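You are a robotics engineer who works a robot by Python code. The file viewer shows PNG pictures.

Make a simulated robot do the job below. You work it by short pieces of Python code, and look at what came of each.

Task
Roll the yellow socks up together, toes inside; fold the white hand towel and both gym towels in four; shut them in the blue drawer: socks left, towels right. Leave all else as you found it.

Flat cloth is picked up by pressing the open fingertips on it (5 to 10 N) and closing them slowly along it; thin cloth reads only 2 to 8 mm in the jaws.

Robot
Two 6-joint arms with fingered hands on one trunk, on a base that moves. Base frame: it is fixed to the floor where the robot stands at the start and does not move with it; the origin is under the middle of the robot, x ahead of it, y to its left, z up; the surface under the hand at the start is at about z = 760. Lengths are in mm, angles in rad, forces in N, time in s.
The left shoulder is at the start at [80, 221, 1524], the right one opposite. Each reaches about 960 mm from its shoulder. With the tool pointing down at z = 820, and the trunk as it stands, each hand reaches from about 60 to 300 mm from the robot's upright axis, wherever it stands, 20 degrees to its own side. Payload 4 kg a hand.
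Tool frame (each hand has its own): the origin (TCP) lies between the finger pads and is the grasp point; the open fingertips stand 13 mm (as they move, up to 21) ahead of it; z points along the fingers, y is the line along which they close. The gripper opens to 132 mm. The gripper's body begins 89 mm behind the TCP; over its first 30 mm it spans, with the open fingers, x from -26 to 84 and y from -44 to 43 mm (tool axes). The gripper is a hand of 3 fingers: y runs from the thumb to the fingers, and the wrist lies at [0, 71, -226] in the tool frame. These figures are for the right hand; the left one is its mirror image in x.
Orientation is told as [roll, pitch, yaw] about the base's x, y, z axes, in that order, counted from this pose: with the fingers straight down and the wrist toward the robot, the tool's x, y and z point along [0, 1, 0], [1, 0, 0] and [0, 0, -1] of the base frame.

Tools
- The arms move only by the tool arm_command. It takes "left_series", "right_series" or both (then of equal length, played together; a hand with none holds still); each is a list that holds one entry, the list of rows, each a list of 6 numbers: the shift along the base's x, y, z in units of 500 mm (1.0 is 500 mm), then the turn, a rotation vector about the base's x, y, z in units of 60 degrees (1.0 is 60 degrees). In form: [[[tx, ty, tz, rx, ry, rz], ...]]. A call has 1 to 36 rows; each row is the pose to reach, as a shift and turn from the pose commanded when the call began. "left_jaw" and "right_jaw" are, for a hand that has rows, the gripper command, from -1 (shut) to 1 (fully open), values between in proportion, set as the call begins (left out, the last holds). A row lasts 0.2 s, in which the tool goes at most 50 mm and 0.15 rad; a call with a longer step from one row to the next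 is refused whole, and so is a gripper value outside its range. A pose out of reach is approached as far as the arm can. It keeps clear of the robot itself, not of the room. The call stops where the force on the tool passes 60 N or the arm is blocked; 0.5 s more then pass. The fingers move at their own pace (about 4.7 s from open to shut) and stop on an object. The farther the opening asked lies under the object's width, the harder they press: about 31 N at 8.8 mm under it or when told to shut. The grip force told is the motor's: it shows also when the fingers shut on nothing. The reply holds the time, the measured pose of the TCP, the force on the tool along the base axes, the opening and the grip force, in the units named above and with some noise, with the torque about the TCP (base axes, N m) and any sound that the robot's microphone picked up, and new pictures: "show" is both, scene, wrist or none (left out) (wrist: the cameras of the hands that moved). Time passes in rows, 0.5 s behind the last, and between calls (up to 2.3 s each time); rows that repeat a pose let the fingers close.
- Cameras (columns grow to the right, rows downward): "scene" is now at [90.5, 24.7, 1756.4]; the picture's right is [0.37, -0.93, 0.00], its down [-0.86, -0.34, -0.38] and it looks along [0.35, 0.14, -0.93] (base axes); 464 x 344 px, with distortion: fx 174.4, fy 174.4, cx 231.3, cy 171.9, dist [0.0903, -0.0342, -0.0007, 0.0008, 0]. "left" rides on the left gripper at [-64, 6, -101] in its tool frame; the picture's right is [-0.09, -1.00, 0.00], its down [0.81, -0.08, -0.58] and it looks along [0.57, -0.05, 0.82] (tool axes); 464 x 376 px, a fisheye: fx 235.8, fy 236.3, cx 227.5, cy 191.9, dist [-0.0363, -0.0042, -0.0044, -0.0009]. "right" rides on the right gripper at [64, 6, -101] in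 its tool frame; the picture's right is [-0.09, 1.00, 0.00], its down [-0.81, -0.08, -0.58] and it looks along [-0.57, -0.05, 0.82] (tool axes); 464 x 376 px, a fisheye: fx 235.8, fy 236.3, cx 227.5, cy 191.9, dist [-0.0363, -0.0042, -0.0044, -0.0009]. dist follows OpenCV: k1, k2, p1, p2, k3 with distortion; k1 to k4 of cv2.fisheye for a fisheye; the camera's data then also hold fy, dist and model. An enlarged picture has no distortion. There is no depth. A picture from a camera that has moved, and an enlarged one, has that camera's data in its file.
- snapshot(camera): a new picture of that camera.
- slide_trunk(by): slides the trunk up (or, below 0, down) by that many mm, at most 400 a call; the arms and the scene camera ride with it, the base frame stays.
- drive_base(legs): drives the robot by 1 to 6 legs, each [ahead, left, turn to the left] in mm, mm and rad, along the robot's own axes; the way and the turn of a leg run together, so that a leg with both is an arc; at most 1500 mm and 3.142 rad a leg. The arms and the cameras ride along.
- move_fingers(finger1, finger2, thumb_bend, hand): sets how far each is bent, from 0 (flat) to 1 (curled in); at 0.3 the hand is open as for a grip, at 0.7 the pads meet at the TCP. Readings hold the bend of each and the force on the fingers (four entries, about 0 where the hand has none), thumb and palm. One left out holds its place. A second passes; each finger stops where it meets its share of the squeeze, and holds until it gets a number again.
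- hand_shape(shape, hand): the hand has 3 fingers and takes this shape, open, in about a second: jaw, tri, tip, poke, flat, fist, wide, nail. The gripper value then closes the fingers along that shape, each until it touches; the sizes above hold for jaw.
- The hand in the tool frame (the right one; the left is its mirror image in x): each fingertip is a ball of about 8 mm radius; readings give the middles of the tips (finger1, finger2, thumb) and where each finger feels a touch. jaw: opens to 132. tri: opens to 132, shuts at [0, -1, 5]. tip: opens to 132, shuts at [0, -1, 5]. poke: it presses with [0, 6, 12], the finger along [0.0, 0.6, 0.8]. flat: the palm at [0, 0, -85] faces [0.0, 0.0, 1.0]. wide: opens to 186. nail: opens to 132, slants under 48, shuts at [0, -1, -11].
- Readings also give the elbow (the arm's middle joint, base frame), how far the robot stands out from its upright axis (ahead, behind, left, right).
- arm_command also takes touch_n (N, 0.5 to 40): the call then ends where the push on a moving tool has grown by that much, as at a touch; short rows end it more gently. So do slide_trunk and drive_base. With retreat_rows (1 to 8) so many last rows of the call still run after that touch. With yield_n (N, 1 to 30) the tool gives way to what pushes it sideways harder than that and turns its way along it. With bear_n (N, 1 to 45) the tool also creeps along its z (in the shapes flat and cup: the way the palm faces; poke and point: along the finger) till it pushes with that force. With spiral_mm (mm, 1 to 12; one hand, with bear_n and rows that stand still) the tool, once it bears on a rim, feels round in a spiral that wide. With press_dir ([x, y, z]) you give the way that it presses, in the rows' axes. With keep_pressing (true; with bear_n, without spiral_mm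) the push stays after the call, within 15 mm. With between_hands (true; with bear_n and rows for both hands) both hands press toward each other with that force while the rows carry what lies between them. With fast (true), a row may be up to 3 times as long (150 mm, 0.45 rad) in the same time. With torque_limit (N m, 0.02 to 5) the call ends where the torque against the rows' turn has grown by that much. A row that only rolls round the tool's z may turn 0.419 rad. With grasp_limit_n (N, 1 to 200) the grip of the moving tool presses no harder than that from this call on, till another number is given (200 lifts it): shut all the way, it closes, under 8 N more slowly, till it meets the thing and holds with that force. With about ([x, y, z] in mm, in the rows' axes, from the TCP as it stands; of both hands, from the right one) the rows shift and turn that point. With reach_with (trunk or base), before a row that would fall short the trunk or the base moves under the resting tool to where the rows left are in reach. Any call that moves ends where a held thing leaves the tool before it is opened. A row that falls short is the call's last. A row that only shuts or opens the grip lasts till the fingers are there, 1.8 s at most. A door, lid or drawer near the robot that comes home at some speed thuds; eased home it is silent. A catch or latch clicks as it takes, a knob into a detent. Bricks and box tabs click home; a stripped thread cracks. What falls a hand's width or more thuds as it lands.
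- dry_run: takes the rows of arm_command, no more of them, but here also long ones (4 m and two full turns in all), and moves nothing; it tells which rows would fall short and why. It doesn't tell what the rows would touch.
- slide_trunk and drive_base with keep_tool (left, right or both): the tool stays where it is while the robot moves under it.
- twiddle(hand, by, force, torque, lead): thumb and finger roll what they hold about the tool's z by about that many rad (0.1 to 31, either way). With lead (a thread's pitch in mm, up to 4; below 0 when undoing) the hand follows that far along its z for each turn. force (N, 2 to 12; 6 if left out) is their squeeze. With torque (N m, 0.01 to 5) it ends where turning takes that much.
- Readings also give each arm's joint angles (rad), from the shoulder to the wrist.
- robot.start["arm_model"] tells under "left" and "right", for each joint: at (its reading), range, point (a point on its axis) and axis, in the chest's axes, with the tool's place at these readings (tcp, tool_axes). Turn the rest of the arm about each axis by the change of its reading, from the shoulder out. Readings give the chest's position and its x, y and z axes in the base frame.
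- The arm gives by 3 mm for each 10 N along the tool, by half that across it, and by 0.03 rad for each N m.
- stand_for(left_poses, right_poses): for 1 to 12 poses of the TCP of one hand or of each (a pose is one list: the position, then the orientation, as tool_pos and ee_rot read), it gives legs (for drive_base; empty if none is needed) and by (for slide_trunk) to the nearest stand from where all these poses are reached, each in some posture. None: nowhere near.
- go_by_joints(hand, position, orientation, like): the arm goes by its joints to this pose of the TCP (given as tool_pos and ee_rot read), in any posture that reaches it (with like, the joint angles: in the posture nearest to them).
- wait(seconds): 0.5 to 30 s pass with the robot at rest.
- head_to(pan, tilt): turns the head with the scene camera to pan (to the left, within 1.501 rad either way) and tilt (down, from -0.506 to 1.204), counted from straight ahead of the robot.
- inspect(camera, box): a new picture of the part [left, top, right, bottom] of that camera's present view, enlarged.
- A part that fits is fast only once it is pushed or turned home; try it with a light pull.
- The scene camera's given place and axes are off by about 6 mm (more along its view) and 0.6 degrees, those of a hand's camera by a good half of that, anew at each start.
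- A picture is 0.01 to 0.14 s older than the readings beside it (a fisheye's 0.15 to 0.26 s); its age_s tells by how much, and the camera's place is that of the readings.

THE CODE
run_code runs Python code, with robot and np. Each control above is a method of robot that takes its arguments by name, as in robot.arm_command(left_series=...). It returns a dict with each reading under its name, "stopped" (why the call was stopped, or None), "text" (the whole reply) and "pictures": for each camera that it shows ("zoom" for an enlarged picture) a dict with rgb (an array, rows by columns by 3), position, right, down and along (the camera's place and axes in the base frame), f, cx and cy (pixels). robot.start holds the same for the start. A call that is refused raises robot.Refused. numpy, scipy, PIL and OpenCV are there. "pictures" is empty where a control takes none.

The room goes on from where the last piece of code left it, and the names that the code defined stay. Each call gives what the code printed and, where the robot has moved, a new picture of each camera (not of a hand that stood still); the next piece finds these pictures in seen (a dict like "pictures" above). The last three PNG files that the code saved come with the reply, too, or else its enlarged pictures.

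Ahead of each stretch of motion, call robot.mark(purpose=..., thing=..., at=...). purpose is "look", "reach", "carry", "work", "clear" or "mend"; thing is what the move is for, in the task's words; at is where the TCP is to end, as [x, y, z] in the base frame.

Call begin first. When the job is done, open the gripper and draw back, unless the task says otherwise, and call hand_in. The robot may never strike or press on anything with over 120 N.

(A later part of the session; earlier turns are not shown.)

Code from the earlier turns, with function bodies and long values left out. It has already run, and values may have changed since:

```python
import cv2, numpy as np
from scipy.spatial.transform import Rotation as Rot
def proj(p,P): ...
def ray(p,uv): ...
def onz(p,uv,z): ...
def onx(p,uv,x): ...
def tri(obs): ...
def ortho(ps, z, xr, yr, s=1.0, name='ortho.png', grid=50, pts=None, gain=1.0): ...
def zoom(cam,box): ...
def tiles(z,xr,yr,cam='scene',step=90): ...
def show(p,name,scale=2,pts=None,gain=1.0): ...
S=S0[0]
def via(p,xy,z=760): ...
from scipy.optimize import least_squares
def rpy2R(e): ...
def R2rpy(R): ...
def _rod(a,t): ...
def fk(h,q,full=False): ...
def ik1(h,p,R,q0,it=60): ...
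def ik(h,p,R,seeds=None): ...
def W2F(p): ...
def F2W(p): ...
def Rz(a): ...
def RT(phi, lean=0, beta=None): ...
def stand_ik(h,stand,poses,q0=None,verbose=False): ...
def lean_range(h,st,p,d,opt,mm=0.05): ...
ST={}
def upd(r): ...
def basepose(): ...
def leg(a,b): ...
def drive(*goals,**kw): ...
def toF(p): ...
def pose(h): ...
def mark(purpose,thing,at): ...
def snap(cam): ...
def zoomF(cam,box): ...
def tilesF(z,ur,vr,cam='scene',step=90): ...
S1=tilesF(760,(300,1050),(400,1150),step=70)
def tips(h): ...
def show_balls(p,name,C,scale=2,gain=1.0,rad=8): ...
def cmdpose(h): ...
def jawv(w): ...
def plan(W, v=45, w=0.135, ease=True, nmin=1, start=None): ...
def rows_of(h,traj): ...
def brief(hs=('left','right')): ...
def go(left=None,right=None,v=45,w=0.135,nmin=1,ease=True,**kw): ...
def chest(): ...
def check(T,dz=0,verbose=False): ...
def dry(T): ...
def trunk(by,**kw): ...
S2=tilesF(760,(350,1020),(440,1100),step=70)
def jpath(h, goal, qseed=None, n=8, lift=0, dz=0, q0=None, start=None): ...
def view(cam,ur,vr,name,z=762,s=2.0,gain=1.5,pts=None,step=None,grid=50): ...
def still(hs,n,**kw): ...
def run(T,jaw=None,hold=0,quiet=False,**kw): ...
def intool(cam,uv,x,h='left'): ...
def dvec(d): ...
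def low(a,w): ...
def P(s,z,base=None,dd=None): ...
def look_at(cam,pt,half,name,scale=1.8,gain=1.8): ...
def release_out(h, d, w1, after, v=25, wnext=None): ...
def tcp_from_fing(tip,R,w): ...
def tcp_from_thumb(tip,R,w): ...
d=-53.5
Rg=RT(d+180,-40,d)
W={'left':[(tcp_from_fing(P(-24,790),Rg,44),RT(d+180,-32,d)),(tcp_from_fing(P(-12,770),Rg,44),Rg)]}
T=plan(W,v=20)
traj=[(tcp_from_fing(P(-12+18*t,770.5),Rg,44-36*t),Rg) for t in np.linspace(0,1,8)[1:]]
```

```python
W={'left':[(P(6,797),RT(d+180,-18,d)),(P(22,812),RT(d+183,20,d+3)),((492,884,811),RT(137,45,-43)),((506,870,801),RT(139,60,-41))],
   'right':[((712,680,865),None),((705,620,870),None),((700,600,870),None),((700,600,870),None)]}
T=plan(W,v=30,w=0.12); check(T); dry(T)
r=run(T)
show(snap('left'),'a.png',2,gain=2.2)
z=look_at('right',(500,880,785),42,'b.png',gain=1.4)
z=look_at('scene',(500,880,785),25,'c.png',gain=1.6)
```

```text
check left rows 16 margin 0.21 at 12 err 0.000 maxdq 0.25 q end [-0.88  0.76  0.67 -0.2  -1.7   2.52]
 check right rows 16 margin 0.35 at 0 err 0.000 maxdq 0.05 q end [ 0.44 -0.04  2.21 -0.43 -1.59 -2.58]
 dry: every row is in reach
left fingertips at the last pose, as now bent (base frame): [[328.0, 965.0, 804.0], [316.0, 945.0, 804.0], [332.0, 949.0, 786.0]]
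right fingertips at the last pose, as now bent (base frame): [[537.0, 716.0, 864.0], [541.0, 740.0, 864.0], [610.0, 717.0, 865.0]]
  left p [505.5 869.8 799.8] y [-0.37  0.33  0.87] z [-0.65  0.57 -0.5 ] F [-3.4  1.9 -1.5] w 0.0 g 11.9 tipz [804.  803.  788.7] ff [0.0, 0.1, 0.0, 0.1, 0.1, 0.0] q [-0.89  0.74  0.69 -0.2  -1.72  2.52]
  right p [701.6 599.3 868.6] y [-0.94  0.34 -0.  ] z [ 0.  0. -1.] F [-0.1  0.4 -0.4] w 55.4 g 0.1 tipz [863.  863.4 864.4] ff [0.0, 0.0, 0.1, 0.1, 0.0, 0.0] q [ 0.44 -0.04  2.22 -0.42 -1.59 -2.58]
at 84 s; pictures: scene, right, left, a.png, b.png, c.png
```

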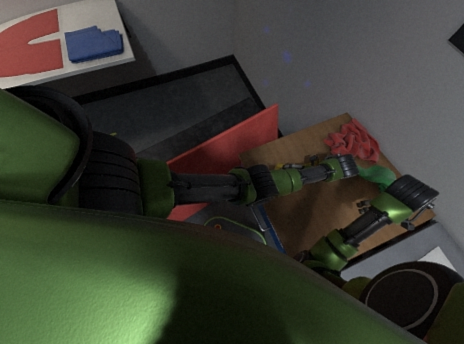

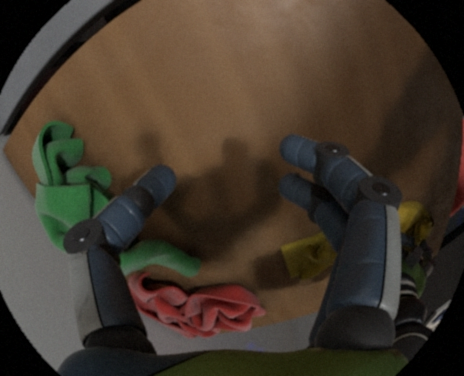

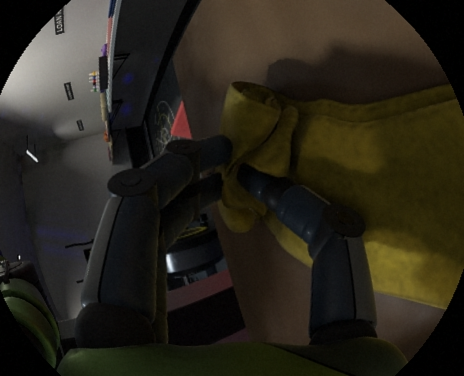

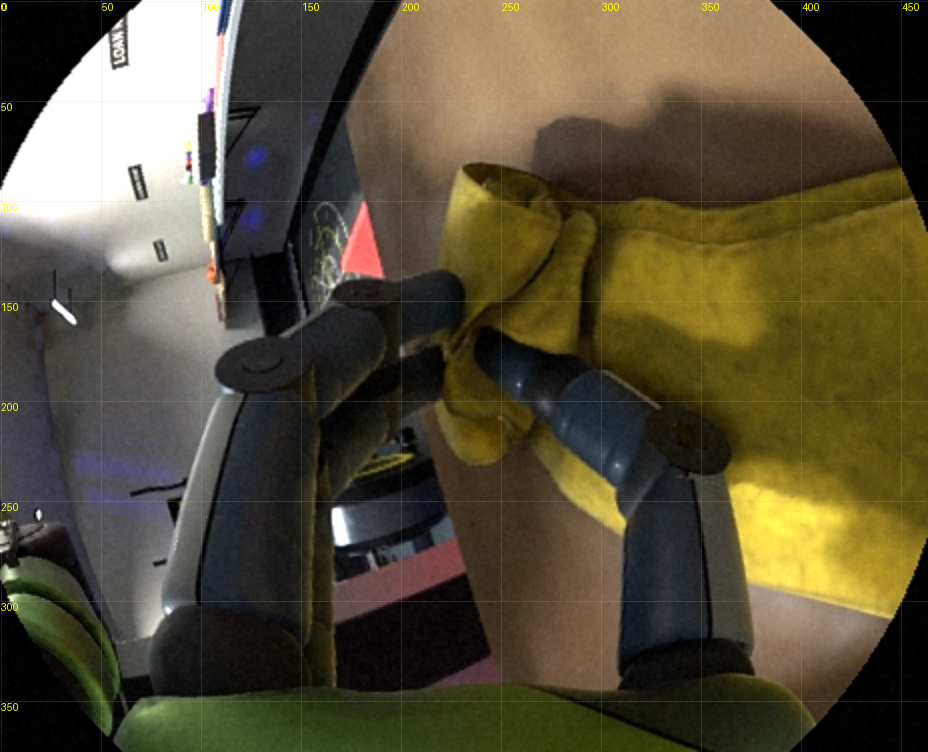

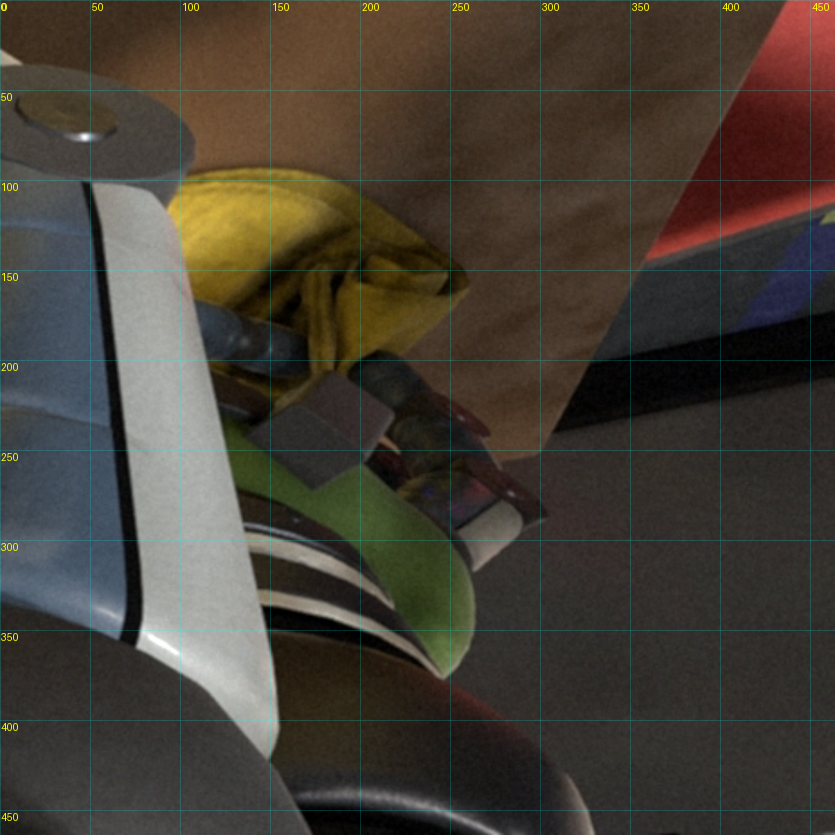

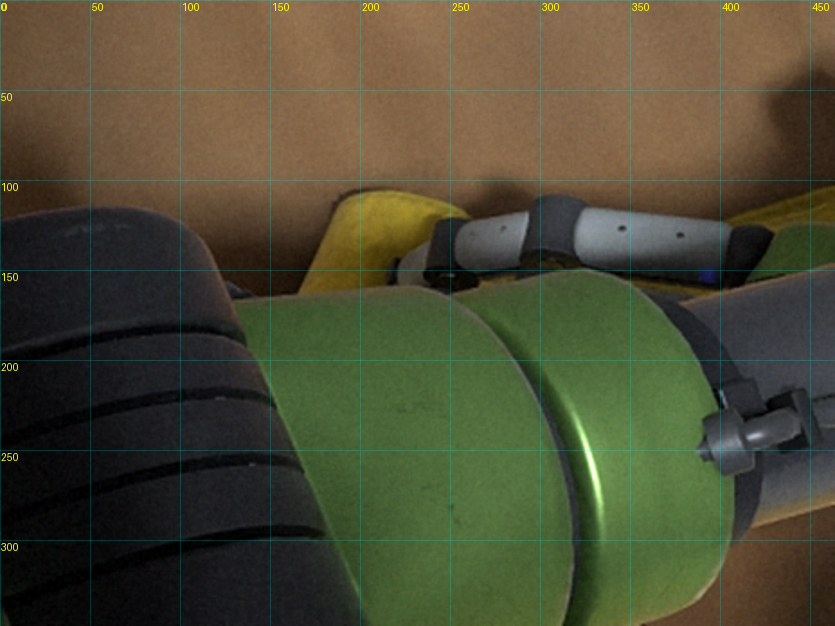

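```python
r=go(left=[((516,861,800),RT(139,58,-41))],v=15,quiet=True)
mark('clear','yellow socks',(300,1160,900))
r=release_out('left',-41,22,[((520,880,860),RT(135,25,-41)),((430,1020,900),RT(130)),((300,1160,900),RT(125))],v=40,wnext=40)
_=view('scene',(400,760),(740,1000),'a.png',s=2.6,gain=1.5,step=50,z=770)
z=look_at('right',(510,865,775),45,'b.png',gain=1.4)
```

```text
note: ['left hand out of reach, approached as far as the arm can: row 12 (row 12: joint 5 at its end (1 is at the shoulder); short by 26.0 mm and 0.017 rad)']
  left p [ 407.9 1046.7  898.5] y [-0.63  0.77 -0.  ] z [ 0. -0. -1.] F [-0.1 -0.8 -0.1] w 39.8 g 0.1 tipz [892.9 894.  894.7] ff [0.0, 0.0, 0.0, 0.0, 0.0, 0.0] q [-0.12  0.29  1.88  0.79 -2.01  2.  ]
at 89 s; pictures: scene, left, a.png, b.png
```

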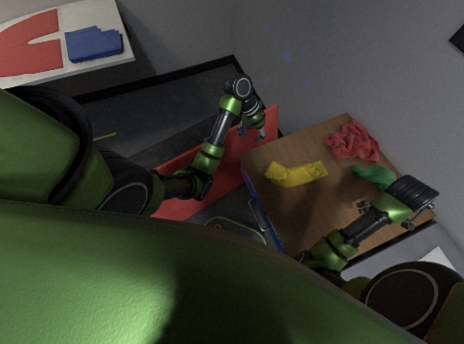

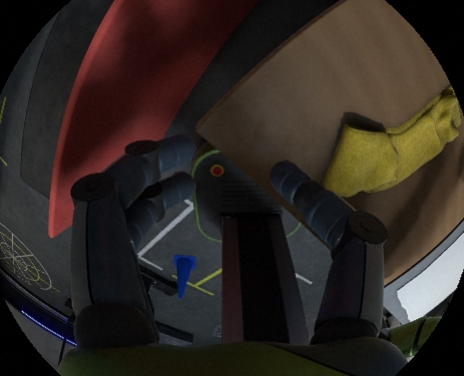

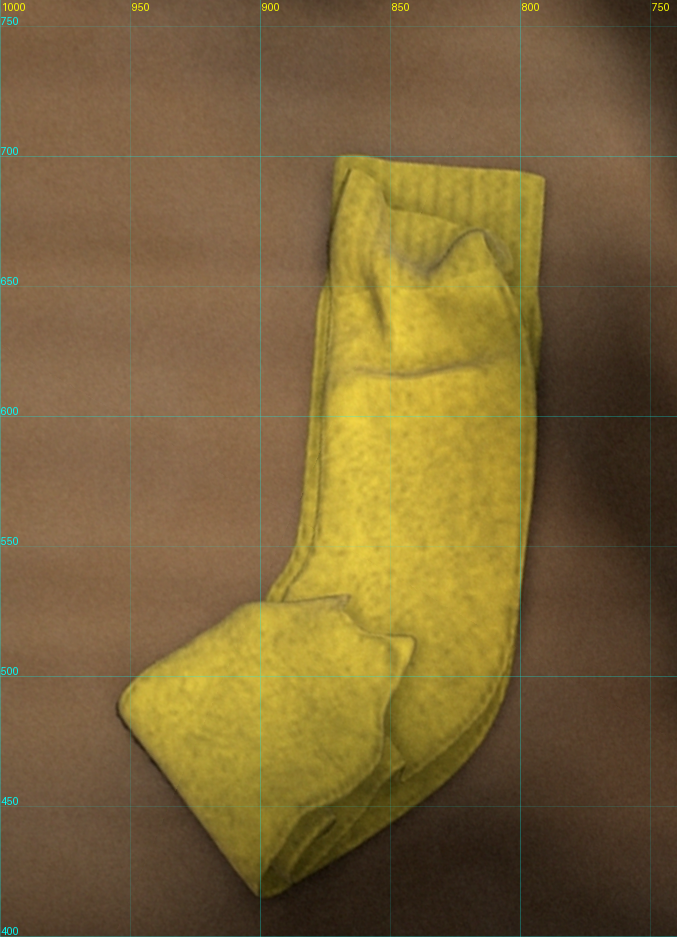

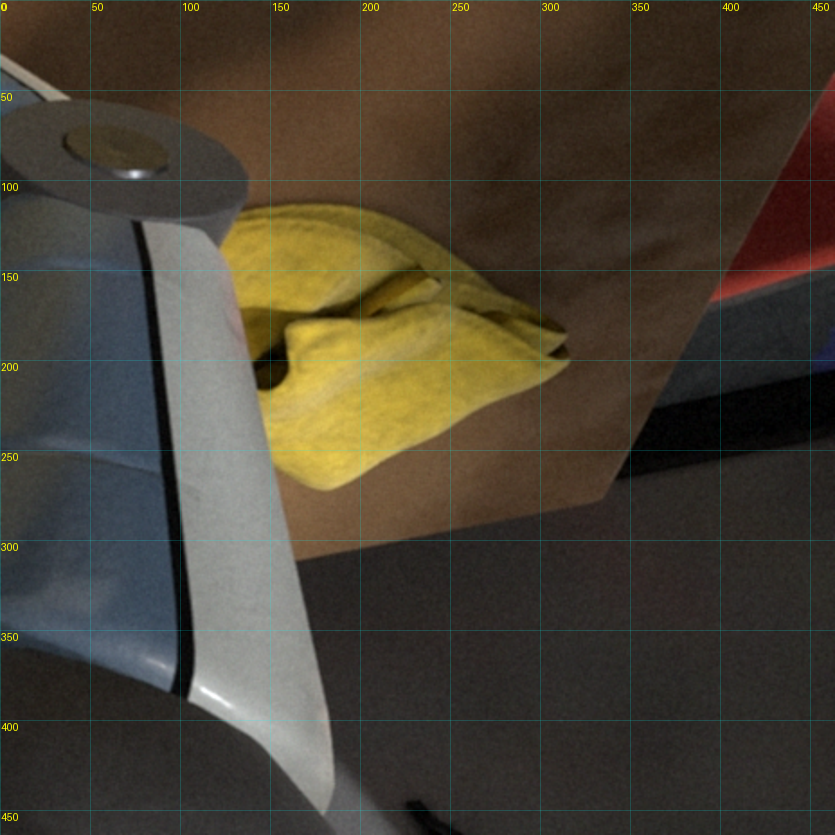

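```python
z=look_at('scene',(470,880,770),14,'a.png',gain=1.7,scale=2)
z=look_at('left',(490,910,770),38,'b.png',gain=2.2,scale=2)
z=look_at('right',(480,870,770),24,'c.png',gain=1.8,scale=2)
```

```text
at 89 s; pictures: a.png, b.png, c.png
```

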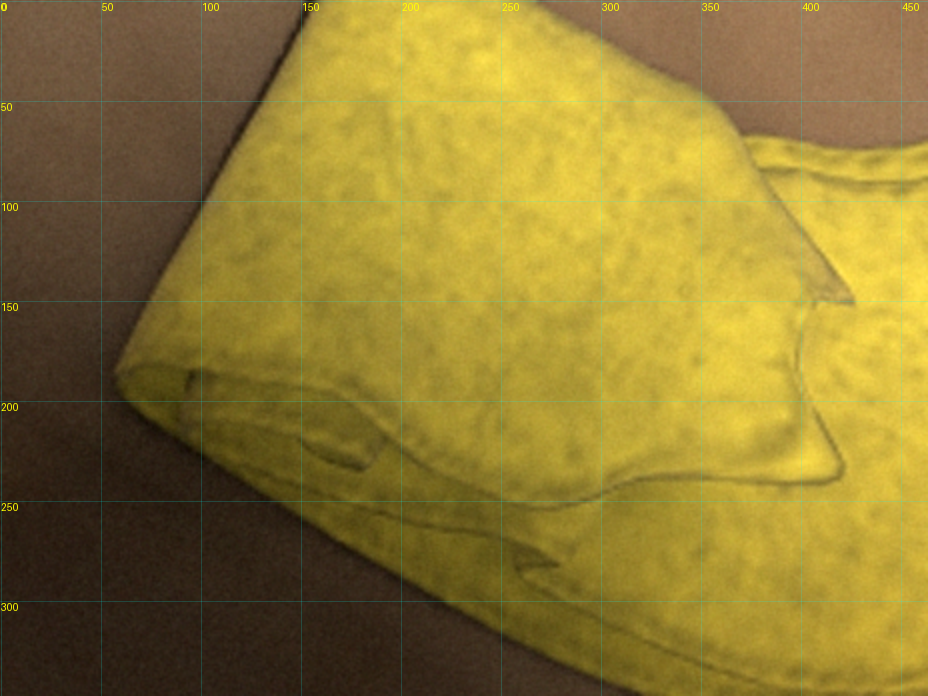

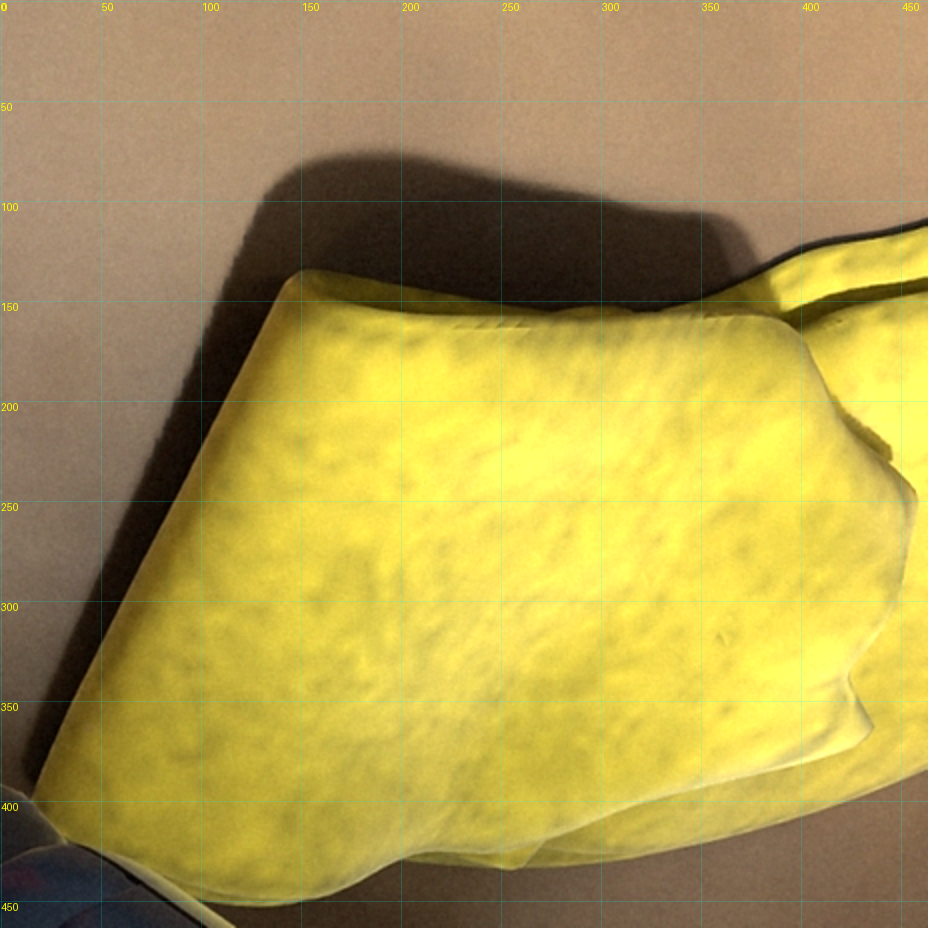

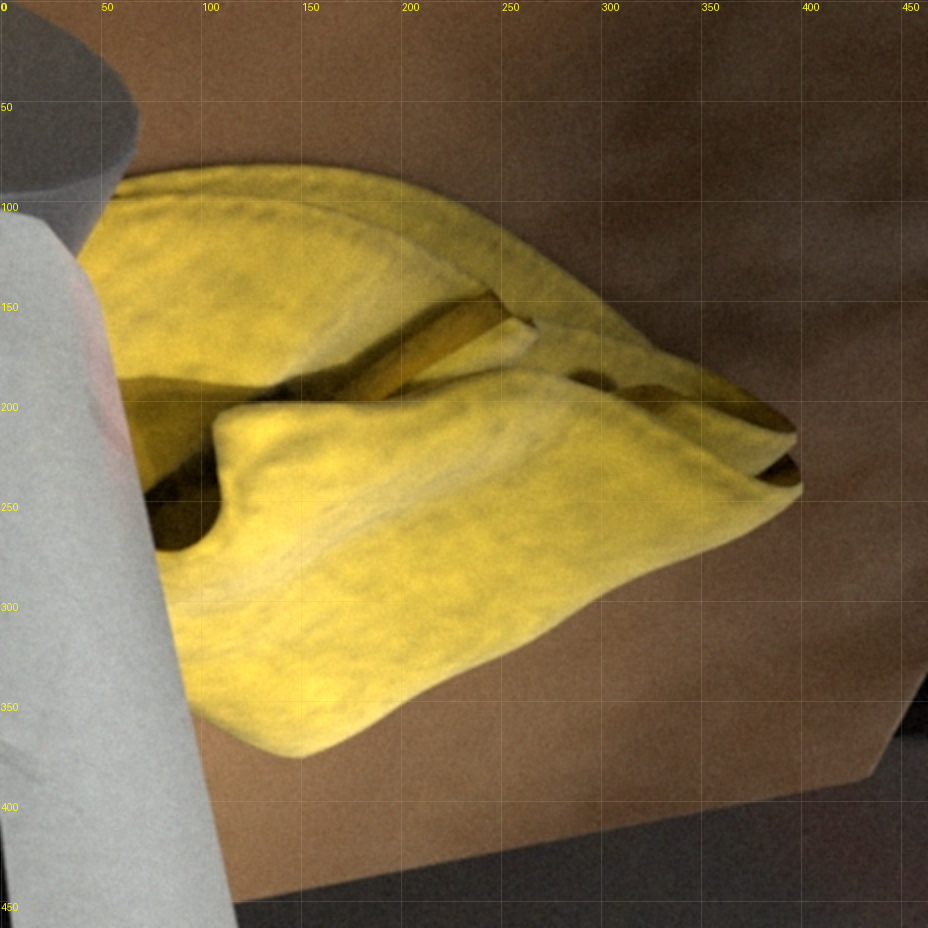

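```python
Lz=view('left',(380,620),(780,1020),'a.png',s=3.2,gain=2.0,z=770,step=90)
Sz=view('scene',(380,620),(780,1020),'b.png',s=3.2,gain=1.5,z=770,step=40)
print(Lz[0]['position'],Sz[0]['position'])
```

```text
[ 452.81 1093.18 1000.1 ] [ 159.51  688.   1543.1 ]
at 89 s; pictures: a.png, b.png
```

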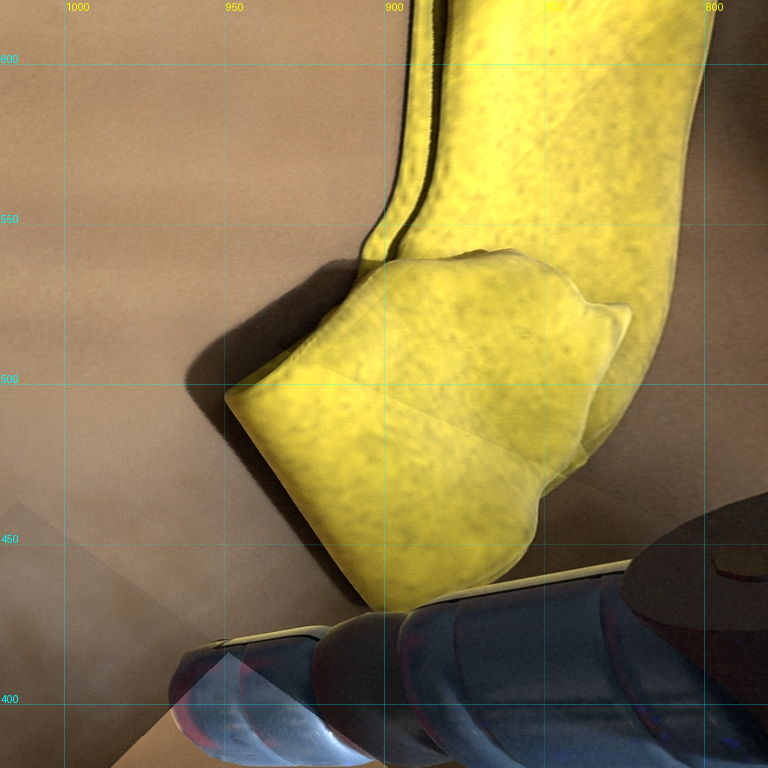

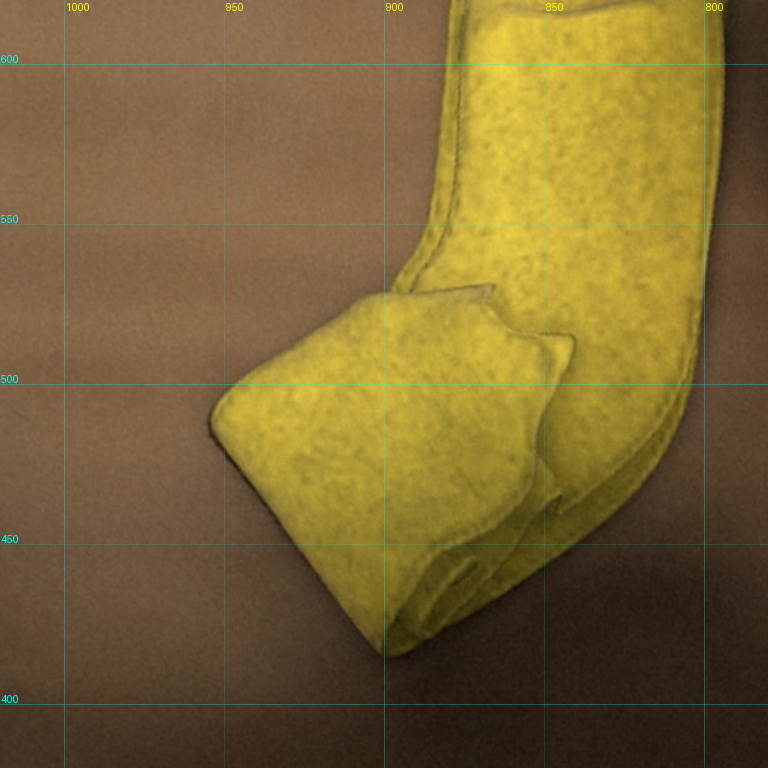

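```python
def corr(p,x):
    Rc=np.array([p['right'],p['down'],p['along']]).T; q=dict(p)
    Rn=Rc@Rot.from_rotvec(x[:3]).as_matrix(); q['right'],q['down'],q['along']=Rn.T; q['position']=p['position']+Rc@x[3:6]; return q
S0F=toF(S)
OBS=[]
def ob(p,seen,true,z=760): OBS.append((p,proj(p,np.array([*seen,z],float)),true))
for s_,t_ in (((424,750),(432,738)),((386,726),(394,714)),((425,1026),(431,1014)),((387,1002),(392,991)),((355,469),(366,460)),((355,1066),(365,1057)),((996,471),(None,460)),((997,1066),(None,1057))): ob(S1[0],s_,t_)
for s_,t_ in (((421,746),(432,738)),((383,722),(394,714)),((422,1022),(431,1014)),((383,998),(392,991)),((352,1061),(365,1057)),((993,469),(None,460)),((993,1061),(None,1057))): ob(S2[0],s_,t_)
ob(S0F,W2F([910.3,660,0])[:2],(None,460)); ob(S0F,W2F([794.2,1258.2,0])[:2],(None,1057))
ob(S0F,W2F([348,455,0])[:2],tuple(W2F([346,436,0])[:2]))
def resid(x):
    e=[]
    for p,uv,t in OBS:
        X=onz(corr(p,x),uv,760)[0]; e+=[X[0]-(x[6] if t[0] is None else t[0]),X[1]-t[1]]
    return np.r_[np.array(e)/2,x[:3]/0.01,x[3:6]/6]
sol=least_squares(resid,np.r_[np.zeros(6),1010]); XS=sol.x[:6]
print(np.degrees(sol.x[:3]),sol.x[3:],np.round(resid(sol.x)[:-6]*2,1))
def snap(cam):
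    p=toF(robot.snapshot(camera=cam)['pictures'][cam]); return corr(p,XS) if cam=='scene' else p
def zoomF(cam,box):
    p=toF(zoom(cam,box)); return corr(p,XS) if cam=='scene' else p
Sz=view('scene',(380,620),(780,1020),'b.png',s=3.2,gain=1.5,z=770,step=40)
print(np.array([Sz[0]['along'],Sz[1]['along']]))
print('tip1',tri([via(Lz[0],(524,823),770),via(Sz[0],(525,836),770)]))
```

```text
[ 0.1   0.65 -0.3 ] [   0.84    4.92    1.34 1010.55] [-0.   1.5 -0.1  1.4  1.1  0.6  2.1 -0.5 -2.4 -1.7 -3.1 -3.   1.1 -0.4 -2.4  0.3  0.3  0.8  0.3  0.8  2.   0.5  1.9 -0.6 -2.2 -3.9  0.6  0.4 -1.3 -0.6  4.4
 -1.1 -2.5  0.6  3.6  2.7]
[[ 0.16  0.35 -0.92]
 [ 0.16  0.35 -0.92]]
tip1 (array([520.86, 834.1 , 779.28]), [0.248457802021985, 0.24845780202208723])
at 89 s; pictures: b.png
```

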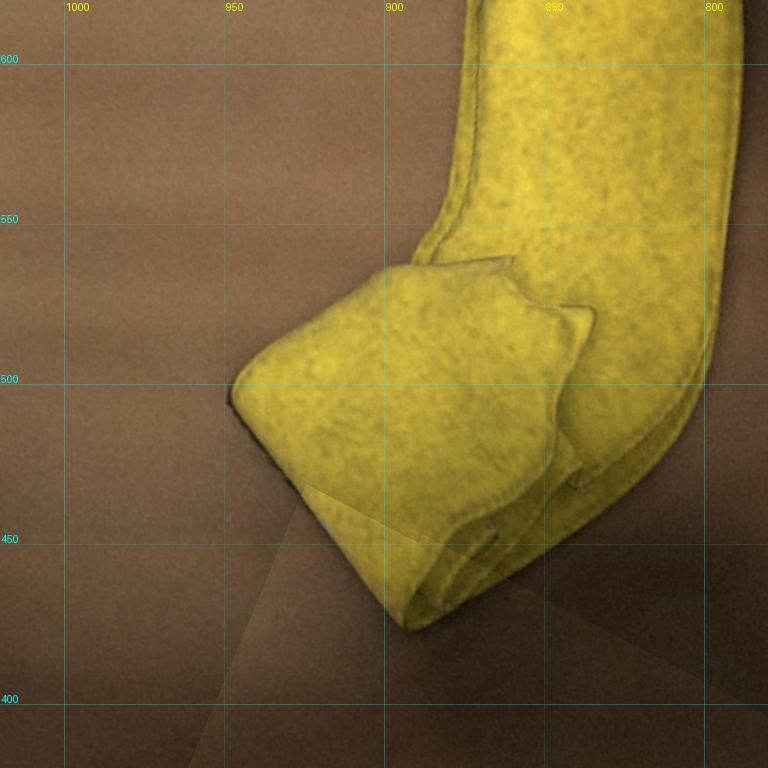

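```python
def tipspose(f,t):
    # pose and opening from the middle of the fingertips f and the thumb tip t (thumb ahead)
    f=np.array(f,float);t=np.array(t,float); e=t-f; L=np.linalg.norm(e); dd=np.degrees(np.arctan2(e[1],e[0])); a=-np.degrees(np.arcsin(e[2]/L))
    R=RT(dd+180,a,dd); return ((f+t)/2-R[:,2]*4.5,R),L-16
d=-51; p0=np.array([461,922,0.])
g,w=tipspose(P(-10,770),P(87,780)); print(g[0],w)
W={'left':[((450,960,860),RT(127)),(g[0]+[0,0,35],g[1]),g]}
T=plan(W,v=28); check(T)
mark('reach','yellow socks',g[0])
r=run(T,jaw={'left':w})
show(snap('left'),'a.png',2,gain=2.2)
z=look_at('scene',P(40,775),22,'b.png',gain=1.6)
```

```text
[484.94 892.44 779.48] 81.51410154434083
 check left rows 10 margin 0.02 at 0 err 0.000 maxdq 0.08 q end [-0.45  0.16  1.66  0.75 -1.51  1.99]
  note: ['left_touch: [-, [9.8, 51.0, 13.8], -]']
  left p [485.  892.3 779.5] y [-0.63  0.77 -0.1 ] z [ 0.06 -0.08 -1.  ] F [ 0.4 -0.6  1. ] w 81.3 g 0.1 tipz [769.3 769.2 780.2] ff [0.0, 0.5, 0.0, 0.0, 0.0, 0.1] q [-0.46  0.16  1.67  0.74 -1.52  2.  ]
at 92 s; pictures: scene, left, a.png, b.png
```

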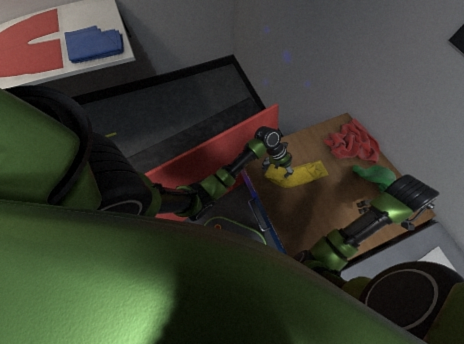

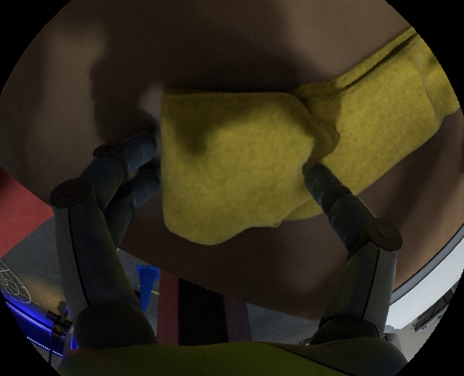

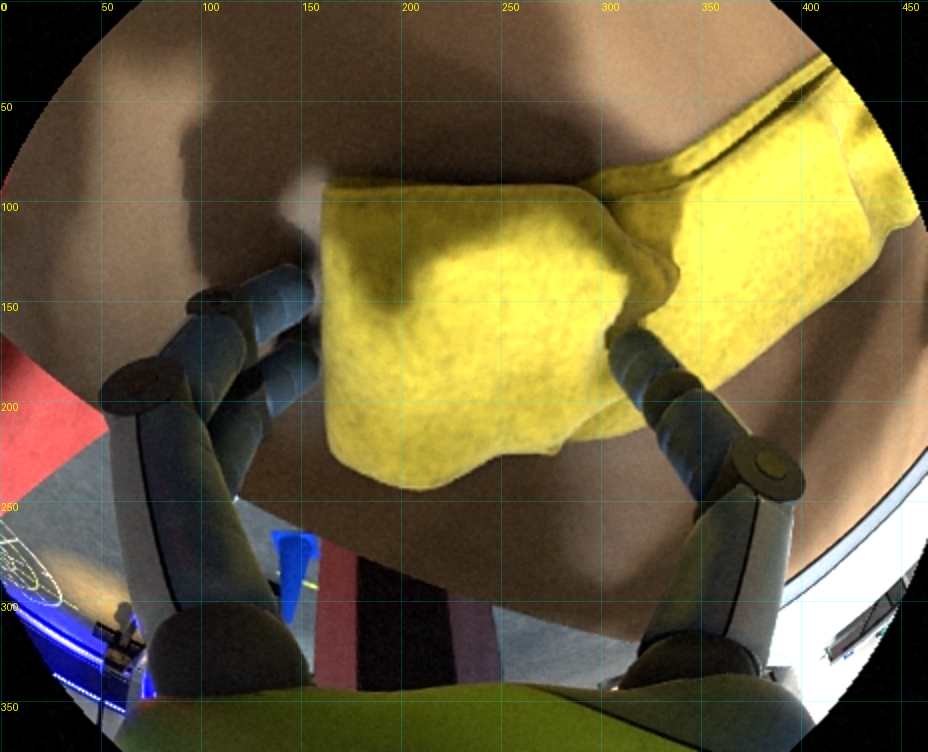

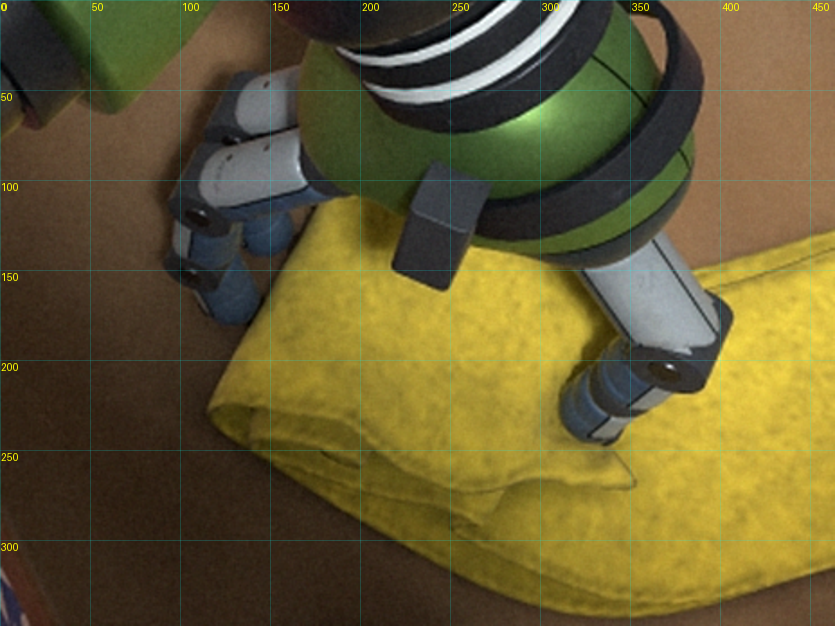

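```python
def tipmove(h,f0,t0,f1,t1,hold=1,**kw):
    w0=tipspose(f0,t0)[1]; w1=tipspose(f1,t1)[1]; n=max(2,int(round(abs(w1-w0)/28/0.2)))
    traj=[tipspose(np.array(f0)+(np.array(f1)-f0)*s,np.array(t0)+(np.array(t1)-t0)*s)[0] for s in np.linspace(0,1,n+1)[1:]]
    return run({h:traj},jaw={h:w1},hold=hold,**kw)
mark('work','yellow socks',P(20,780))
r=tipmove('left',P(-10,770.5),P(87,779),P(-8,770.5),P(50,779))
show(snap('left'),'a.png',2,gain=2.2)
z=look_at('scene',P(40,775),22,'b.png',gain=1.6)
z=look_at('right',P(40,775),30,'c.png',gain=1.6)
```

```text
left p [473.8 906.8 779. ] y [-0.62  0.77 -0.14] z [ 0.09 -0.11 -0.99] F [ 0.6 -1.1  0.6] w 28.4 g 0.9 tipz [771.2 771.9 778.5] ff [0.0, 0.1, 0.0, 0.0, 0.1, 0.1] q [-0.4   0.13  1.69  0.8  -1.53  1.95]
at 94 s; pictures: scene, left, a.png, b.png, c.png
```

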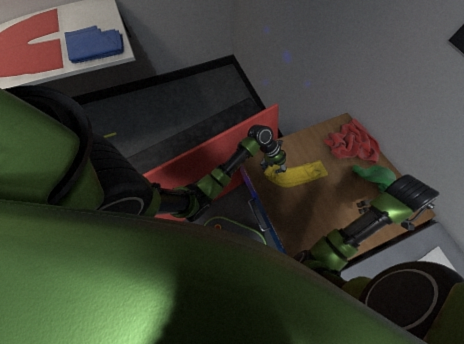

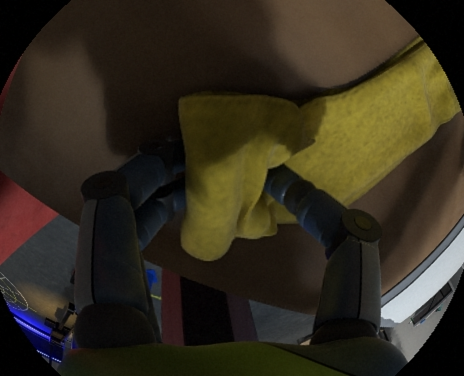

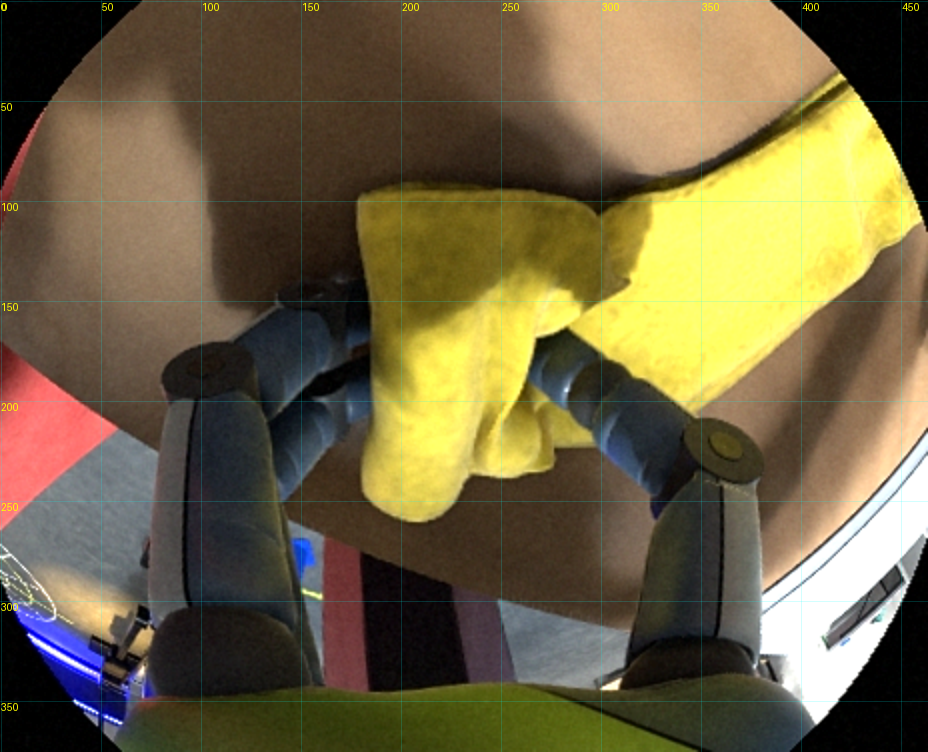

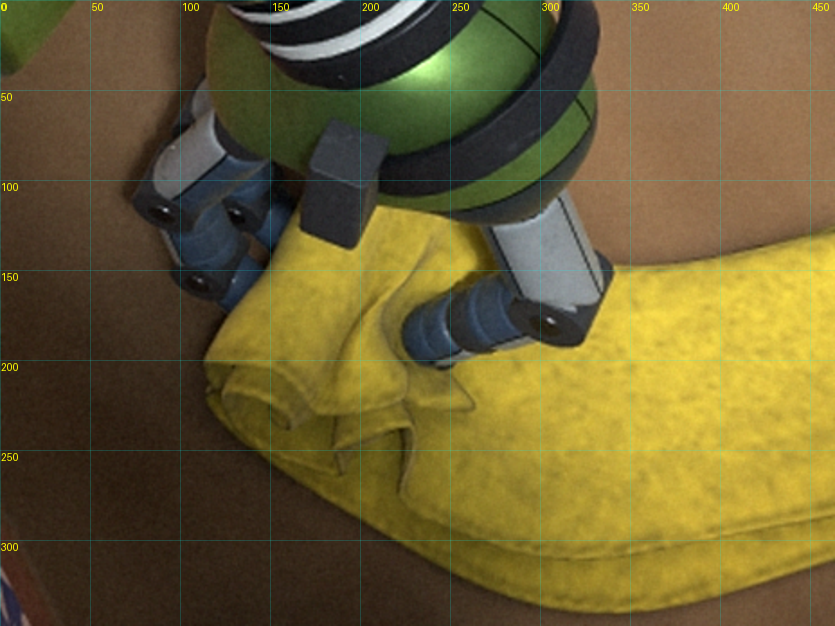

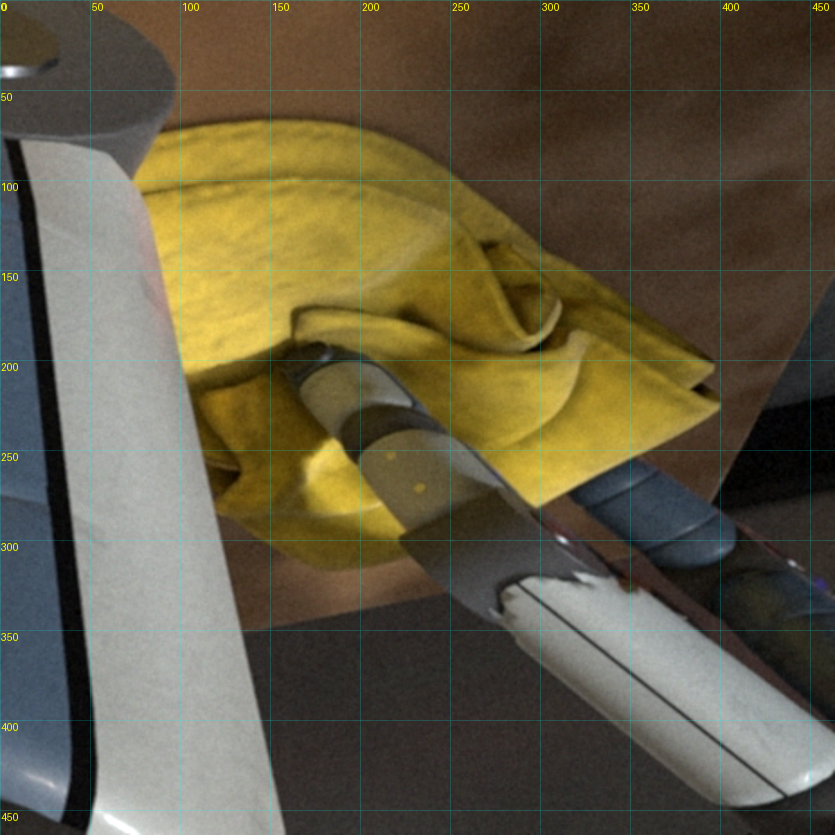

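```python
print(ST['left_fingertips'])
W={'left':[(P(21,781),RT(d+180,-6,d)),(P(25,787),RT(d+181,12,d+1)),(P(40,796),RT(d+184,36,d+4)),((500,880,800),RT(137,56,-43))]}
T=plan(W,v=15,w=0.11); T['left']=[T['left'][0]]*2+T['left']; check(T)
r=run(T,jaw={'left':24},grasp_limit_n=8)
print(ST['left_fingertips'])
show(snap('left'),'a.png',2,gain=2.2)
z=look_at('right',P(50,780),30,'c.png',gain=1.6)
```

```text
[[-12.5, 20.9, 4.9], [12.0, 21.1, 4.1], [0.7, -23.6, 3.9]]
 check left rows 14 margin 0.24 at 11 err 0.000 maxdq 0.16 q end [-0.86  0.65  0.89 -0.18 -1.75  2.44]
  left p [499.8 880.4 799.5] y [-0.4   0.38  0.83] z [-0.6   0.57 -0.56] F [-3.3  2.2 -1.5] w 19.9 g 0.8 tipz [811.1 810.6 782.4] ff [0.0, 0.0, 0.0, 0.0, 0.0, 0.0] q [-0.87  0.64  0.9  -0.18 -1.76  2.44]
[[-11.6, 17.0, 4.6], [12.5, 16.7, 5.1], [-0.7, -17.9, 4.0]]
at 97 s; pictures: scene, left, a.png, c.png
```

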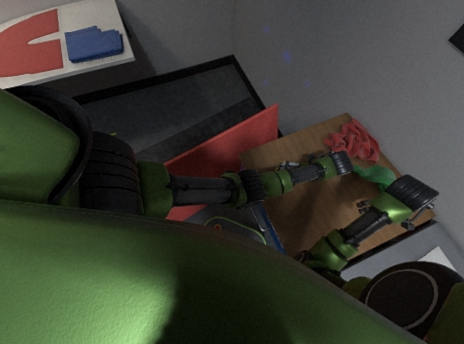

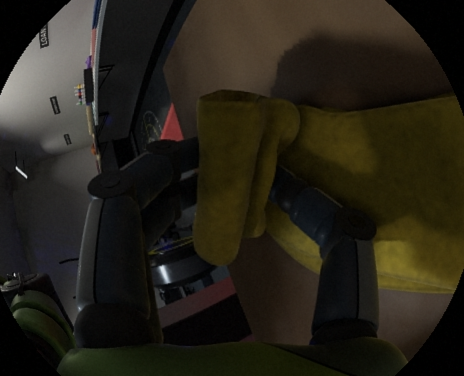

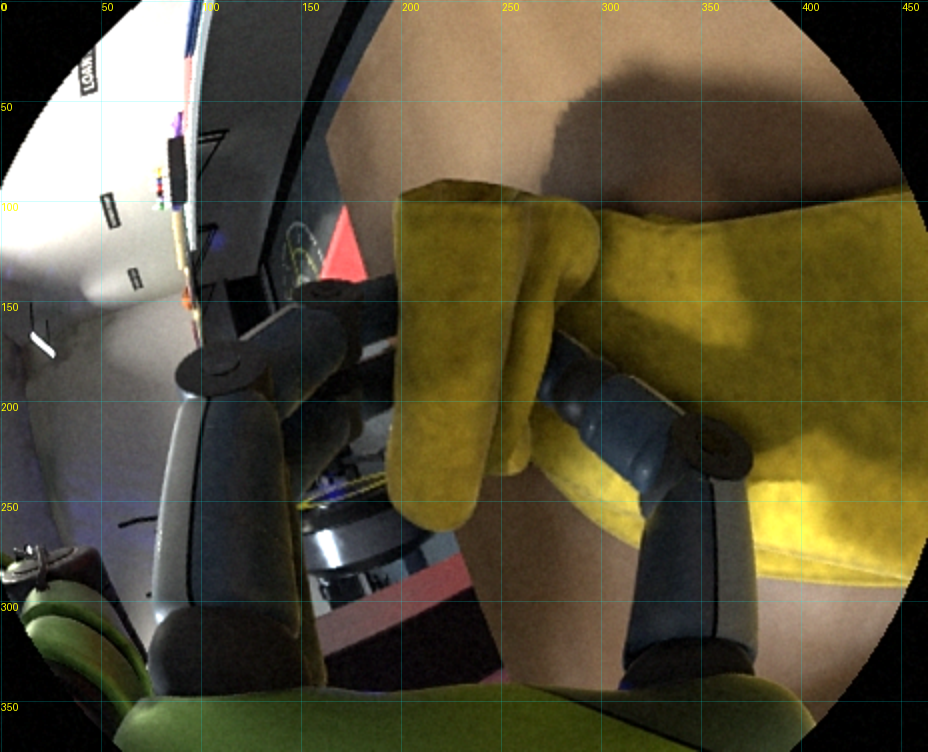

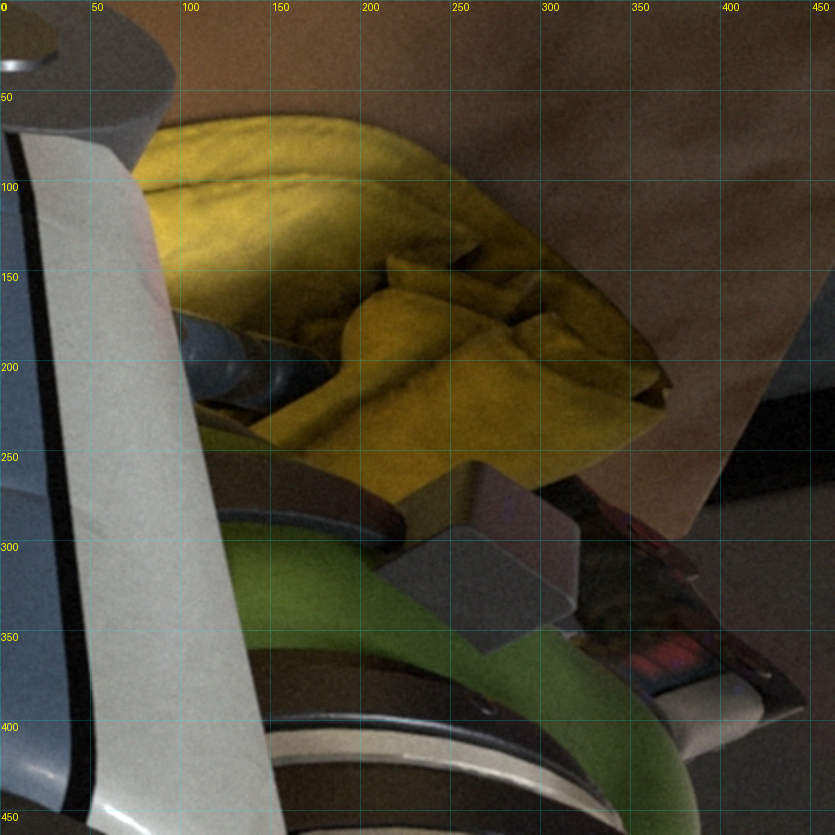

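```python
p,R=cmdpose('left'); ax=dvec(-43-90); fw=dvec(-43)
p1=p+fw*8+[0,0,-1]
r=go(left=[(p1,R)],v=10,quiet=True)
mark('clear','yellow socks',p1+ax*60+[0,0,40])
w0=19; w1=52; n=6
traj=[(p1+R[:,1]*(w1-w0)/2*(i+1)/n,R) for i in range(n)]
p2=traj[-1][0]
T2=plan({'left':[(p2+ax*35+fw*5,R),(p2+ax*62+fw*12+[0,0,2],R)]},v=16,start={'left':(p2,R)})
T={'left':traj+T2['left']}; check(T); dry(T)
r=run(T,jaw={'left':w1})
show(snap('left'),'a.png',2,gain=2.2)
z=look_at('scene',(505,875,775),22,'b.png',gain=1.6)
z=look_at('right',(505,875,775),30,'c.png',gain=1.6)
```

```text
check left rows 11 margin 0.12 at 10 err 0.000 maxdq 0.05 q end [-0.95  0.54  1.12 -0.16 -1.89  2.52]
 dry: every row is in reach
left fingertips at the last pose, as now bent (base frame): [[294.0, 918.0, 826.0], [282.0, 898.0, 826.0], [305.0, 897.0, 797.0]]
  left p [465.5 827.7 814.6] y [-0.41  0.38  0.83] z [-0.6   0.57 -0.56] F [-2.9  1.9 -1.4] w 51.3 g 0.0 tipz [840.  839.9 784.4] ff [0.0, 0.1, 0.0, 0.0, 0.1, 0.0] q [-0.96  0.53  1.13 -0.16 -1.89  2.52]
at 101 s; pictures: scene, left, a.png, b.png, c.png
```

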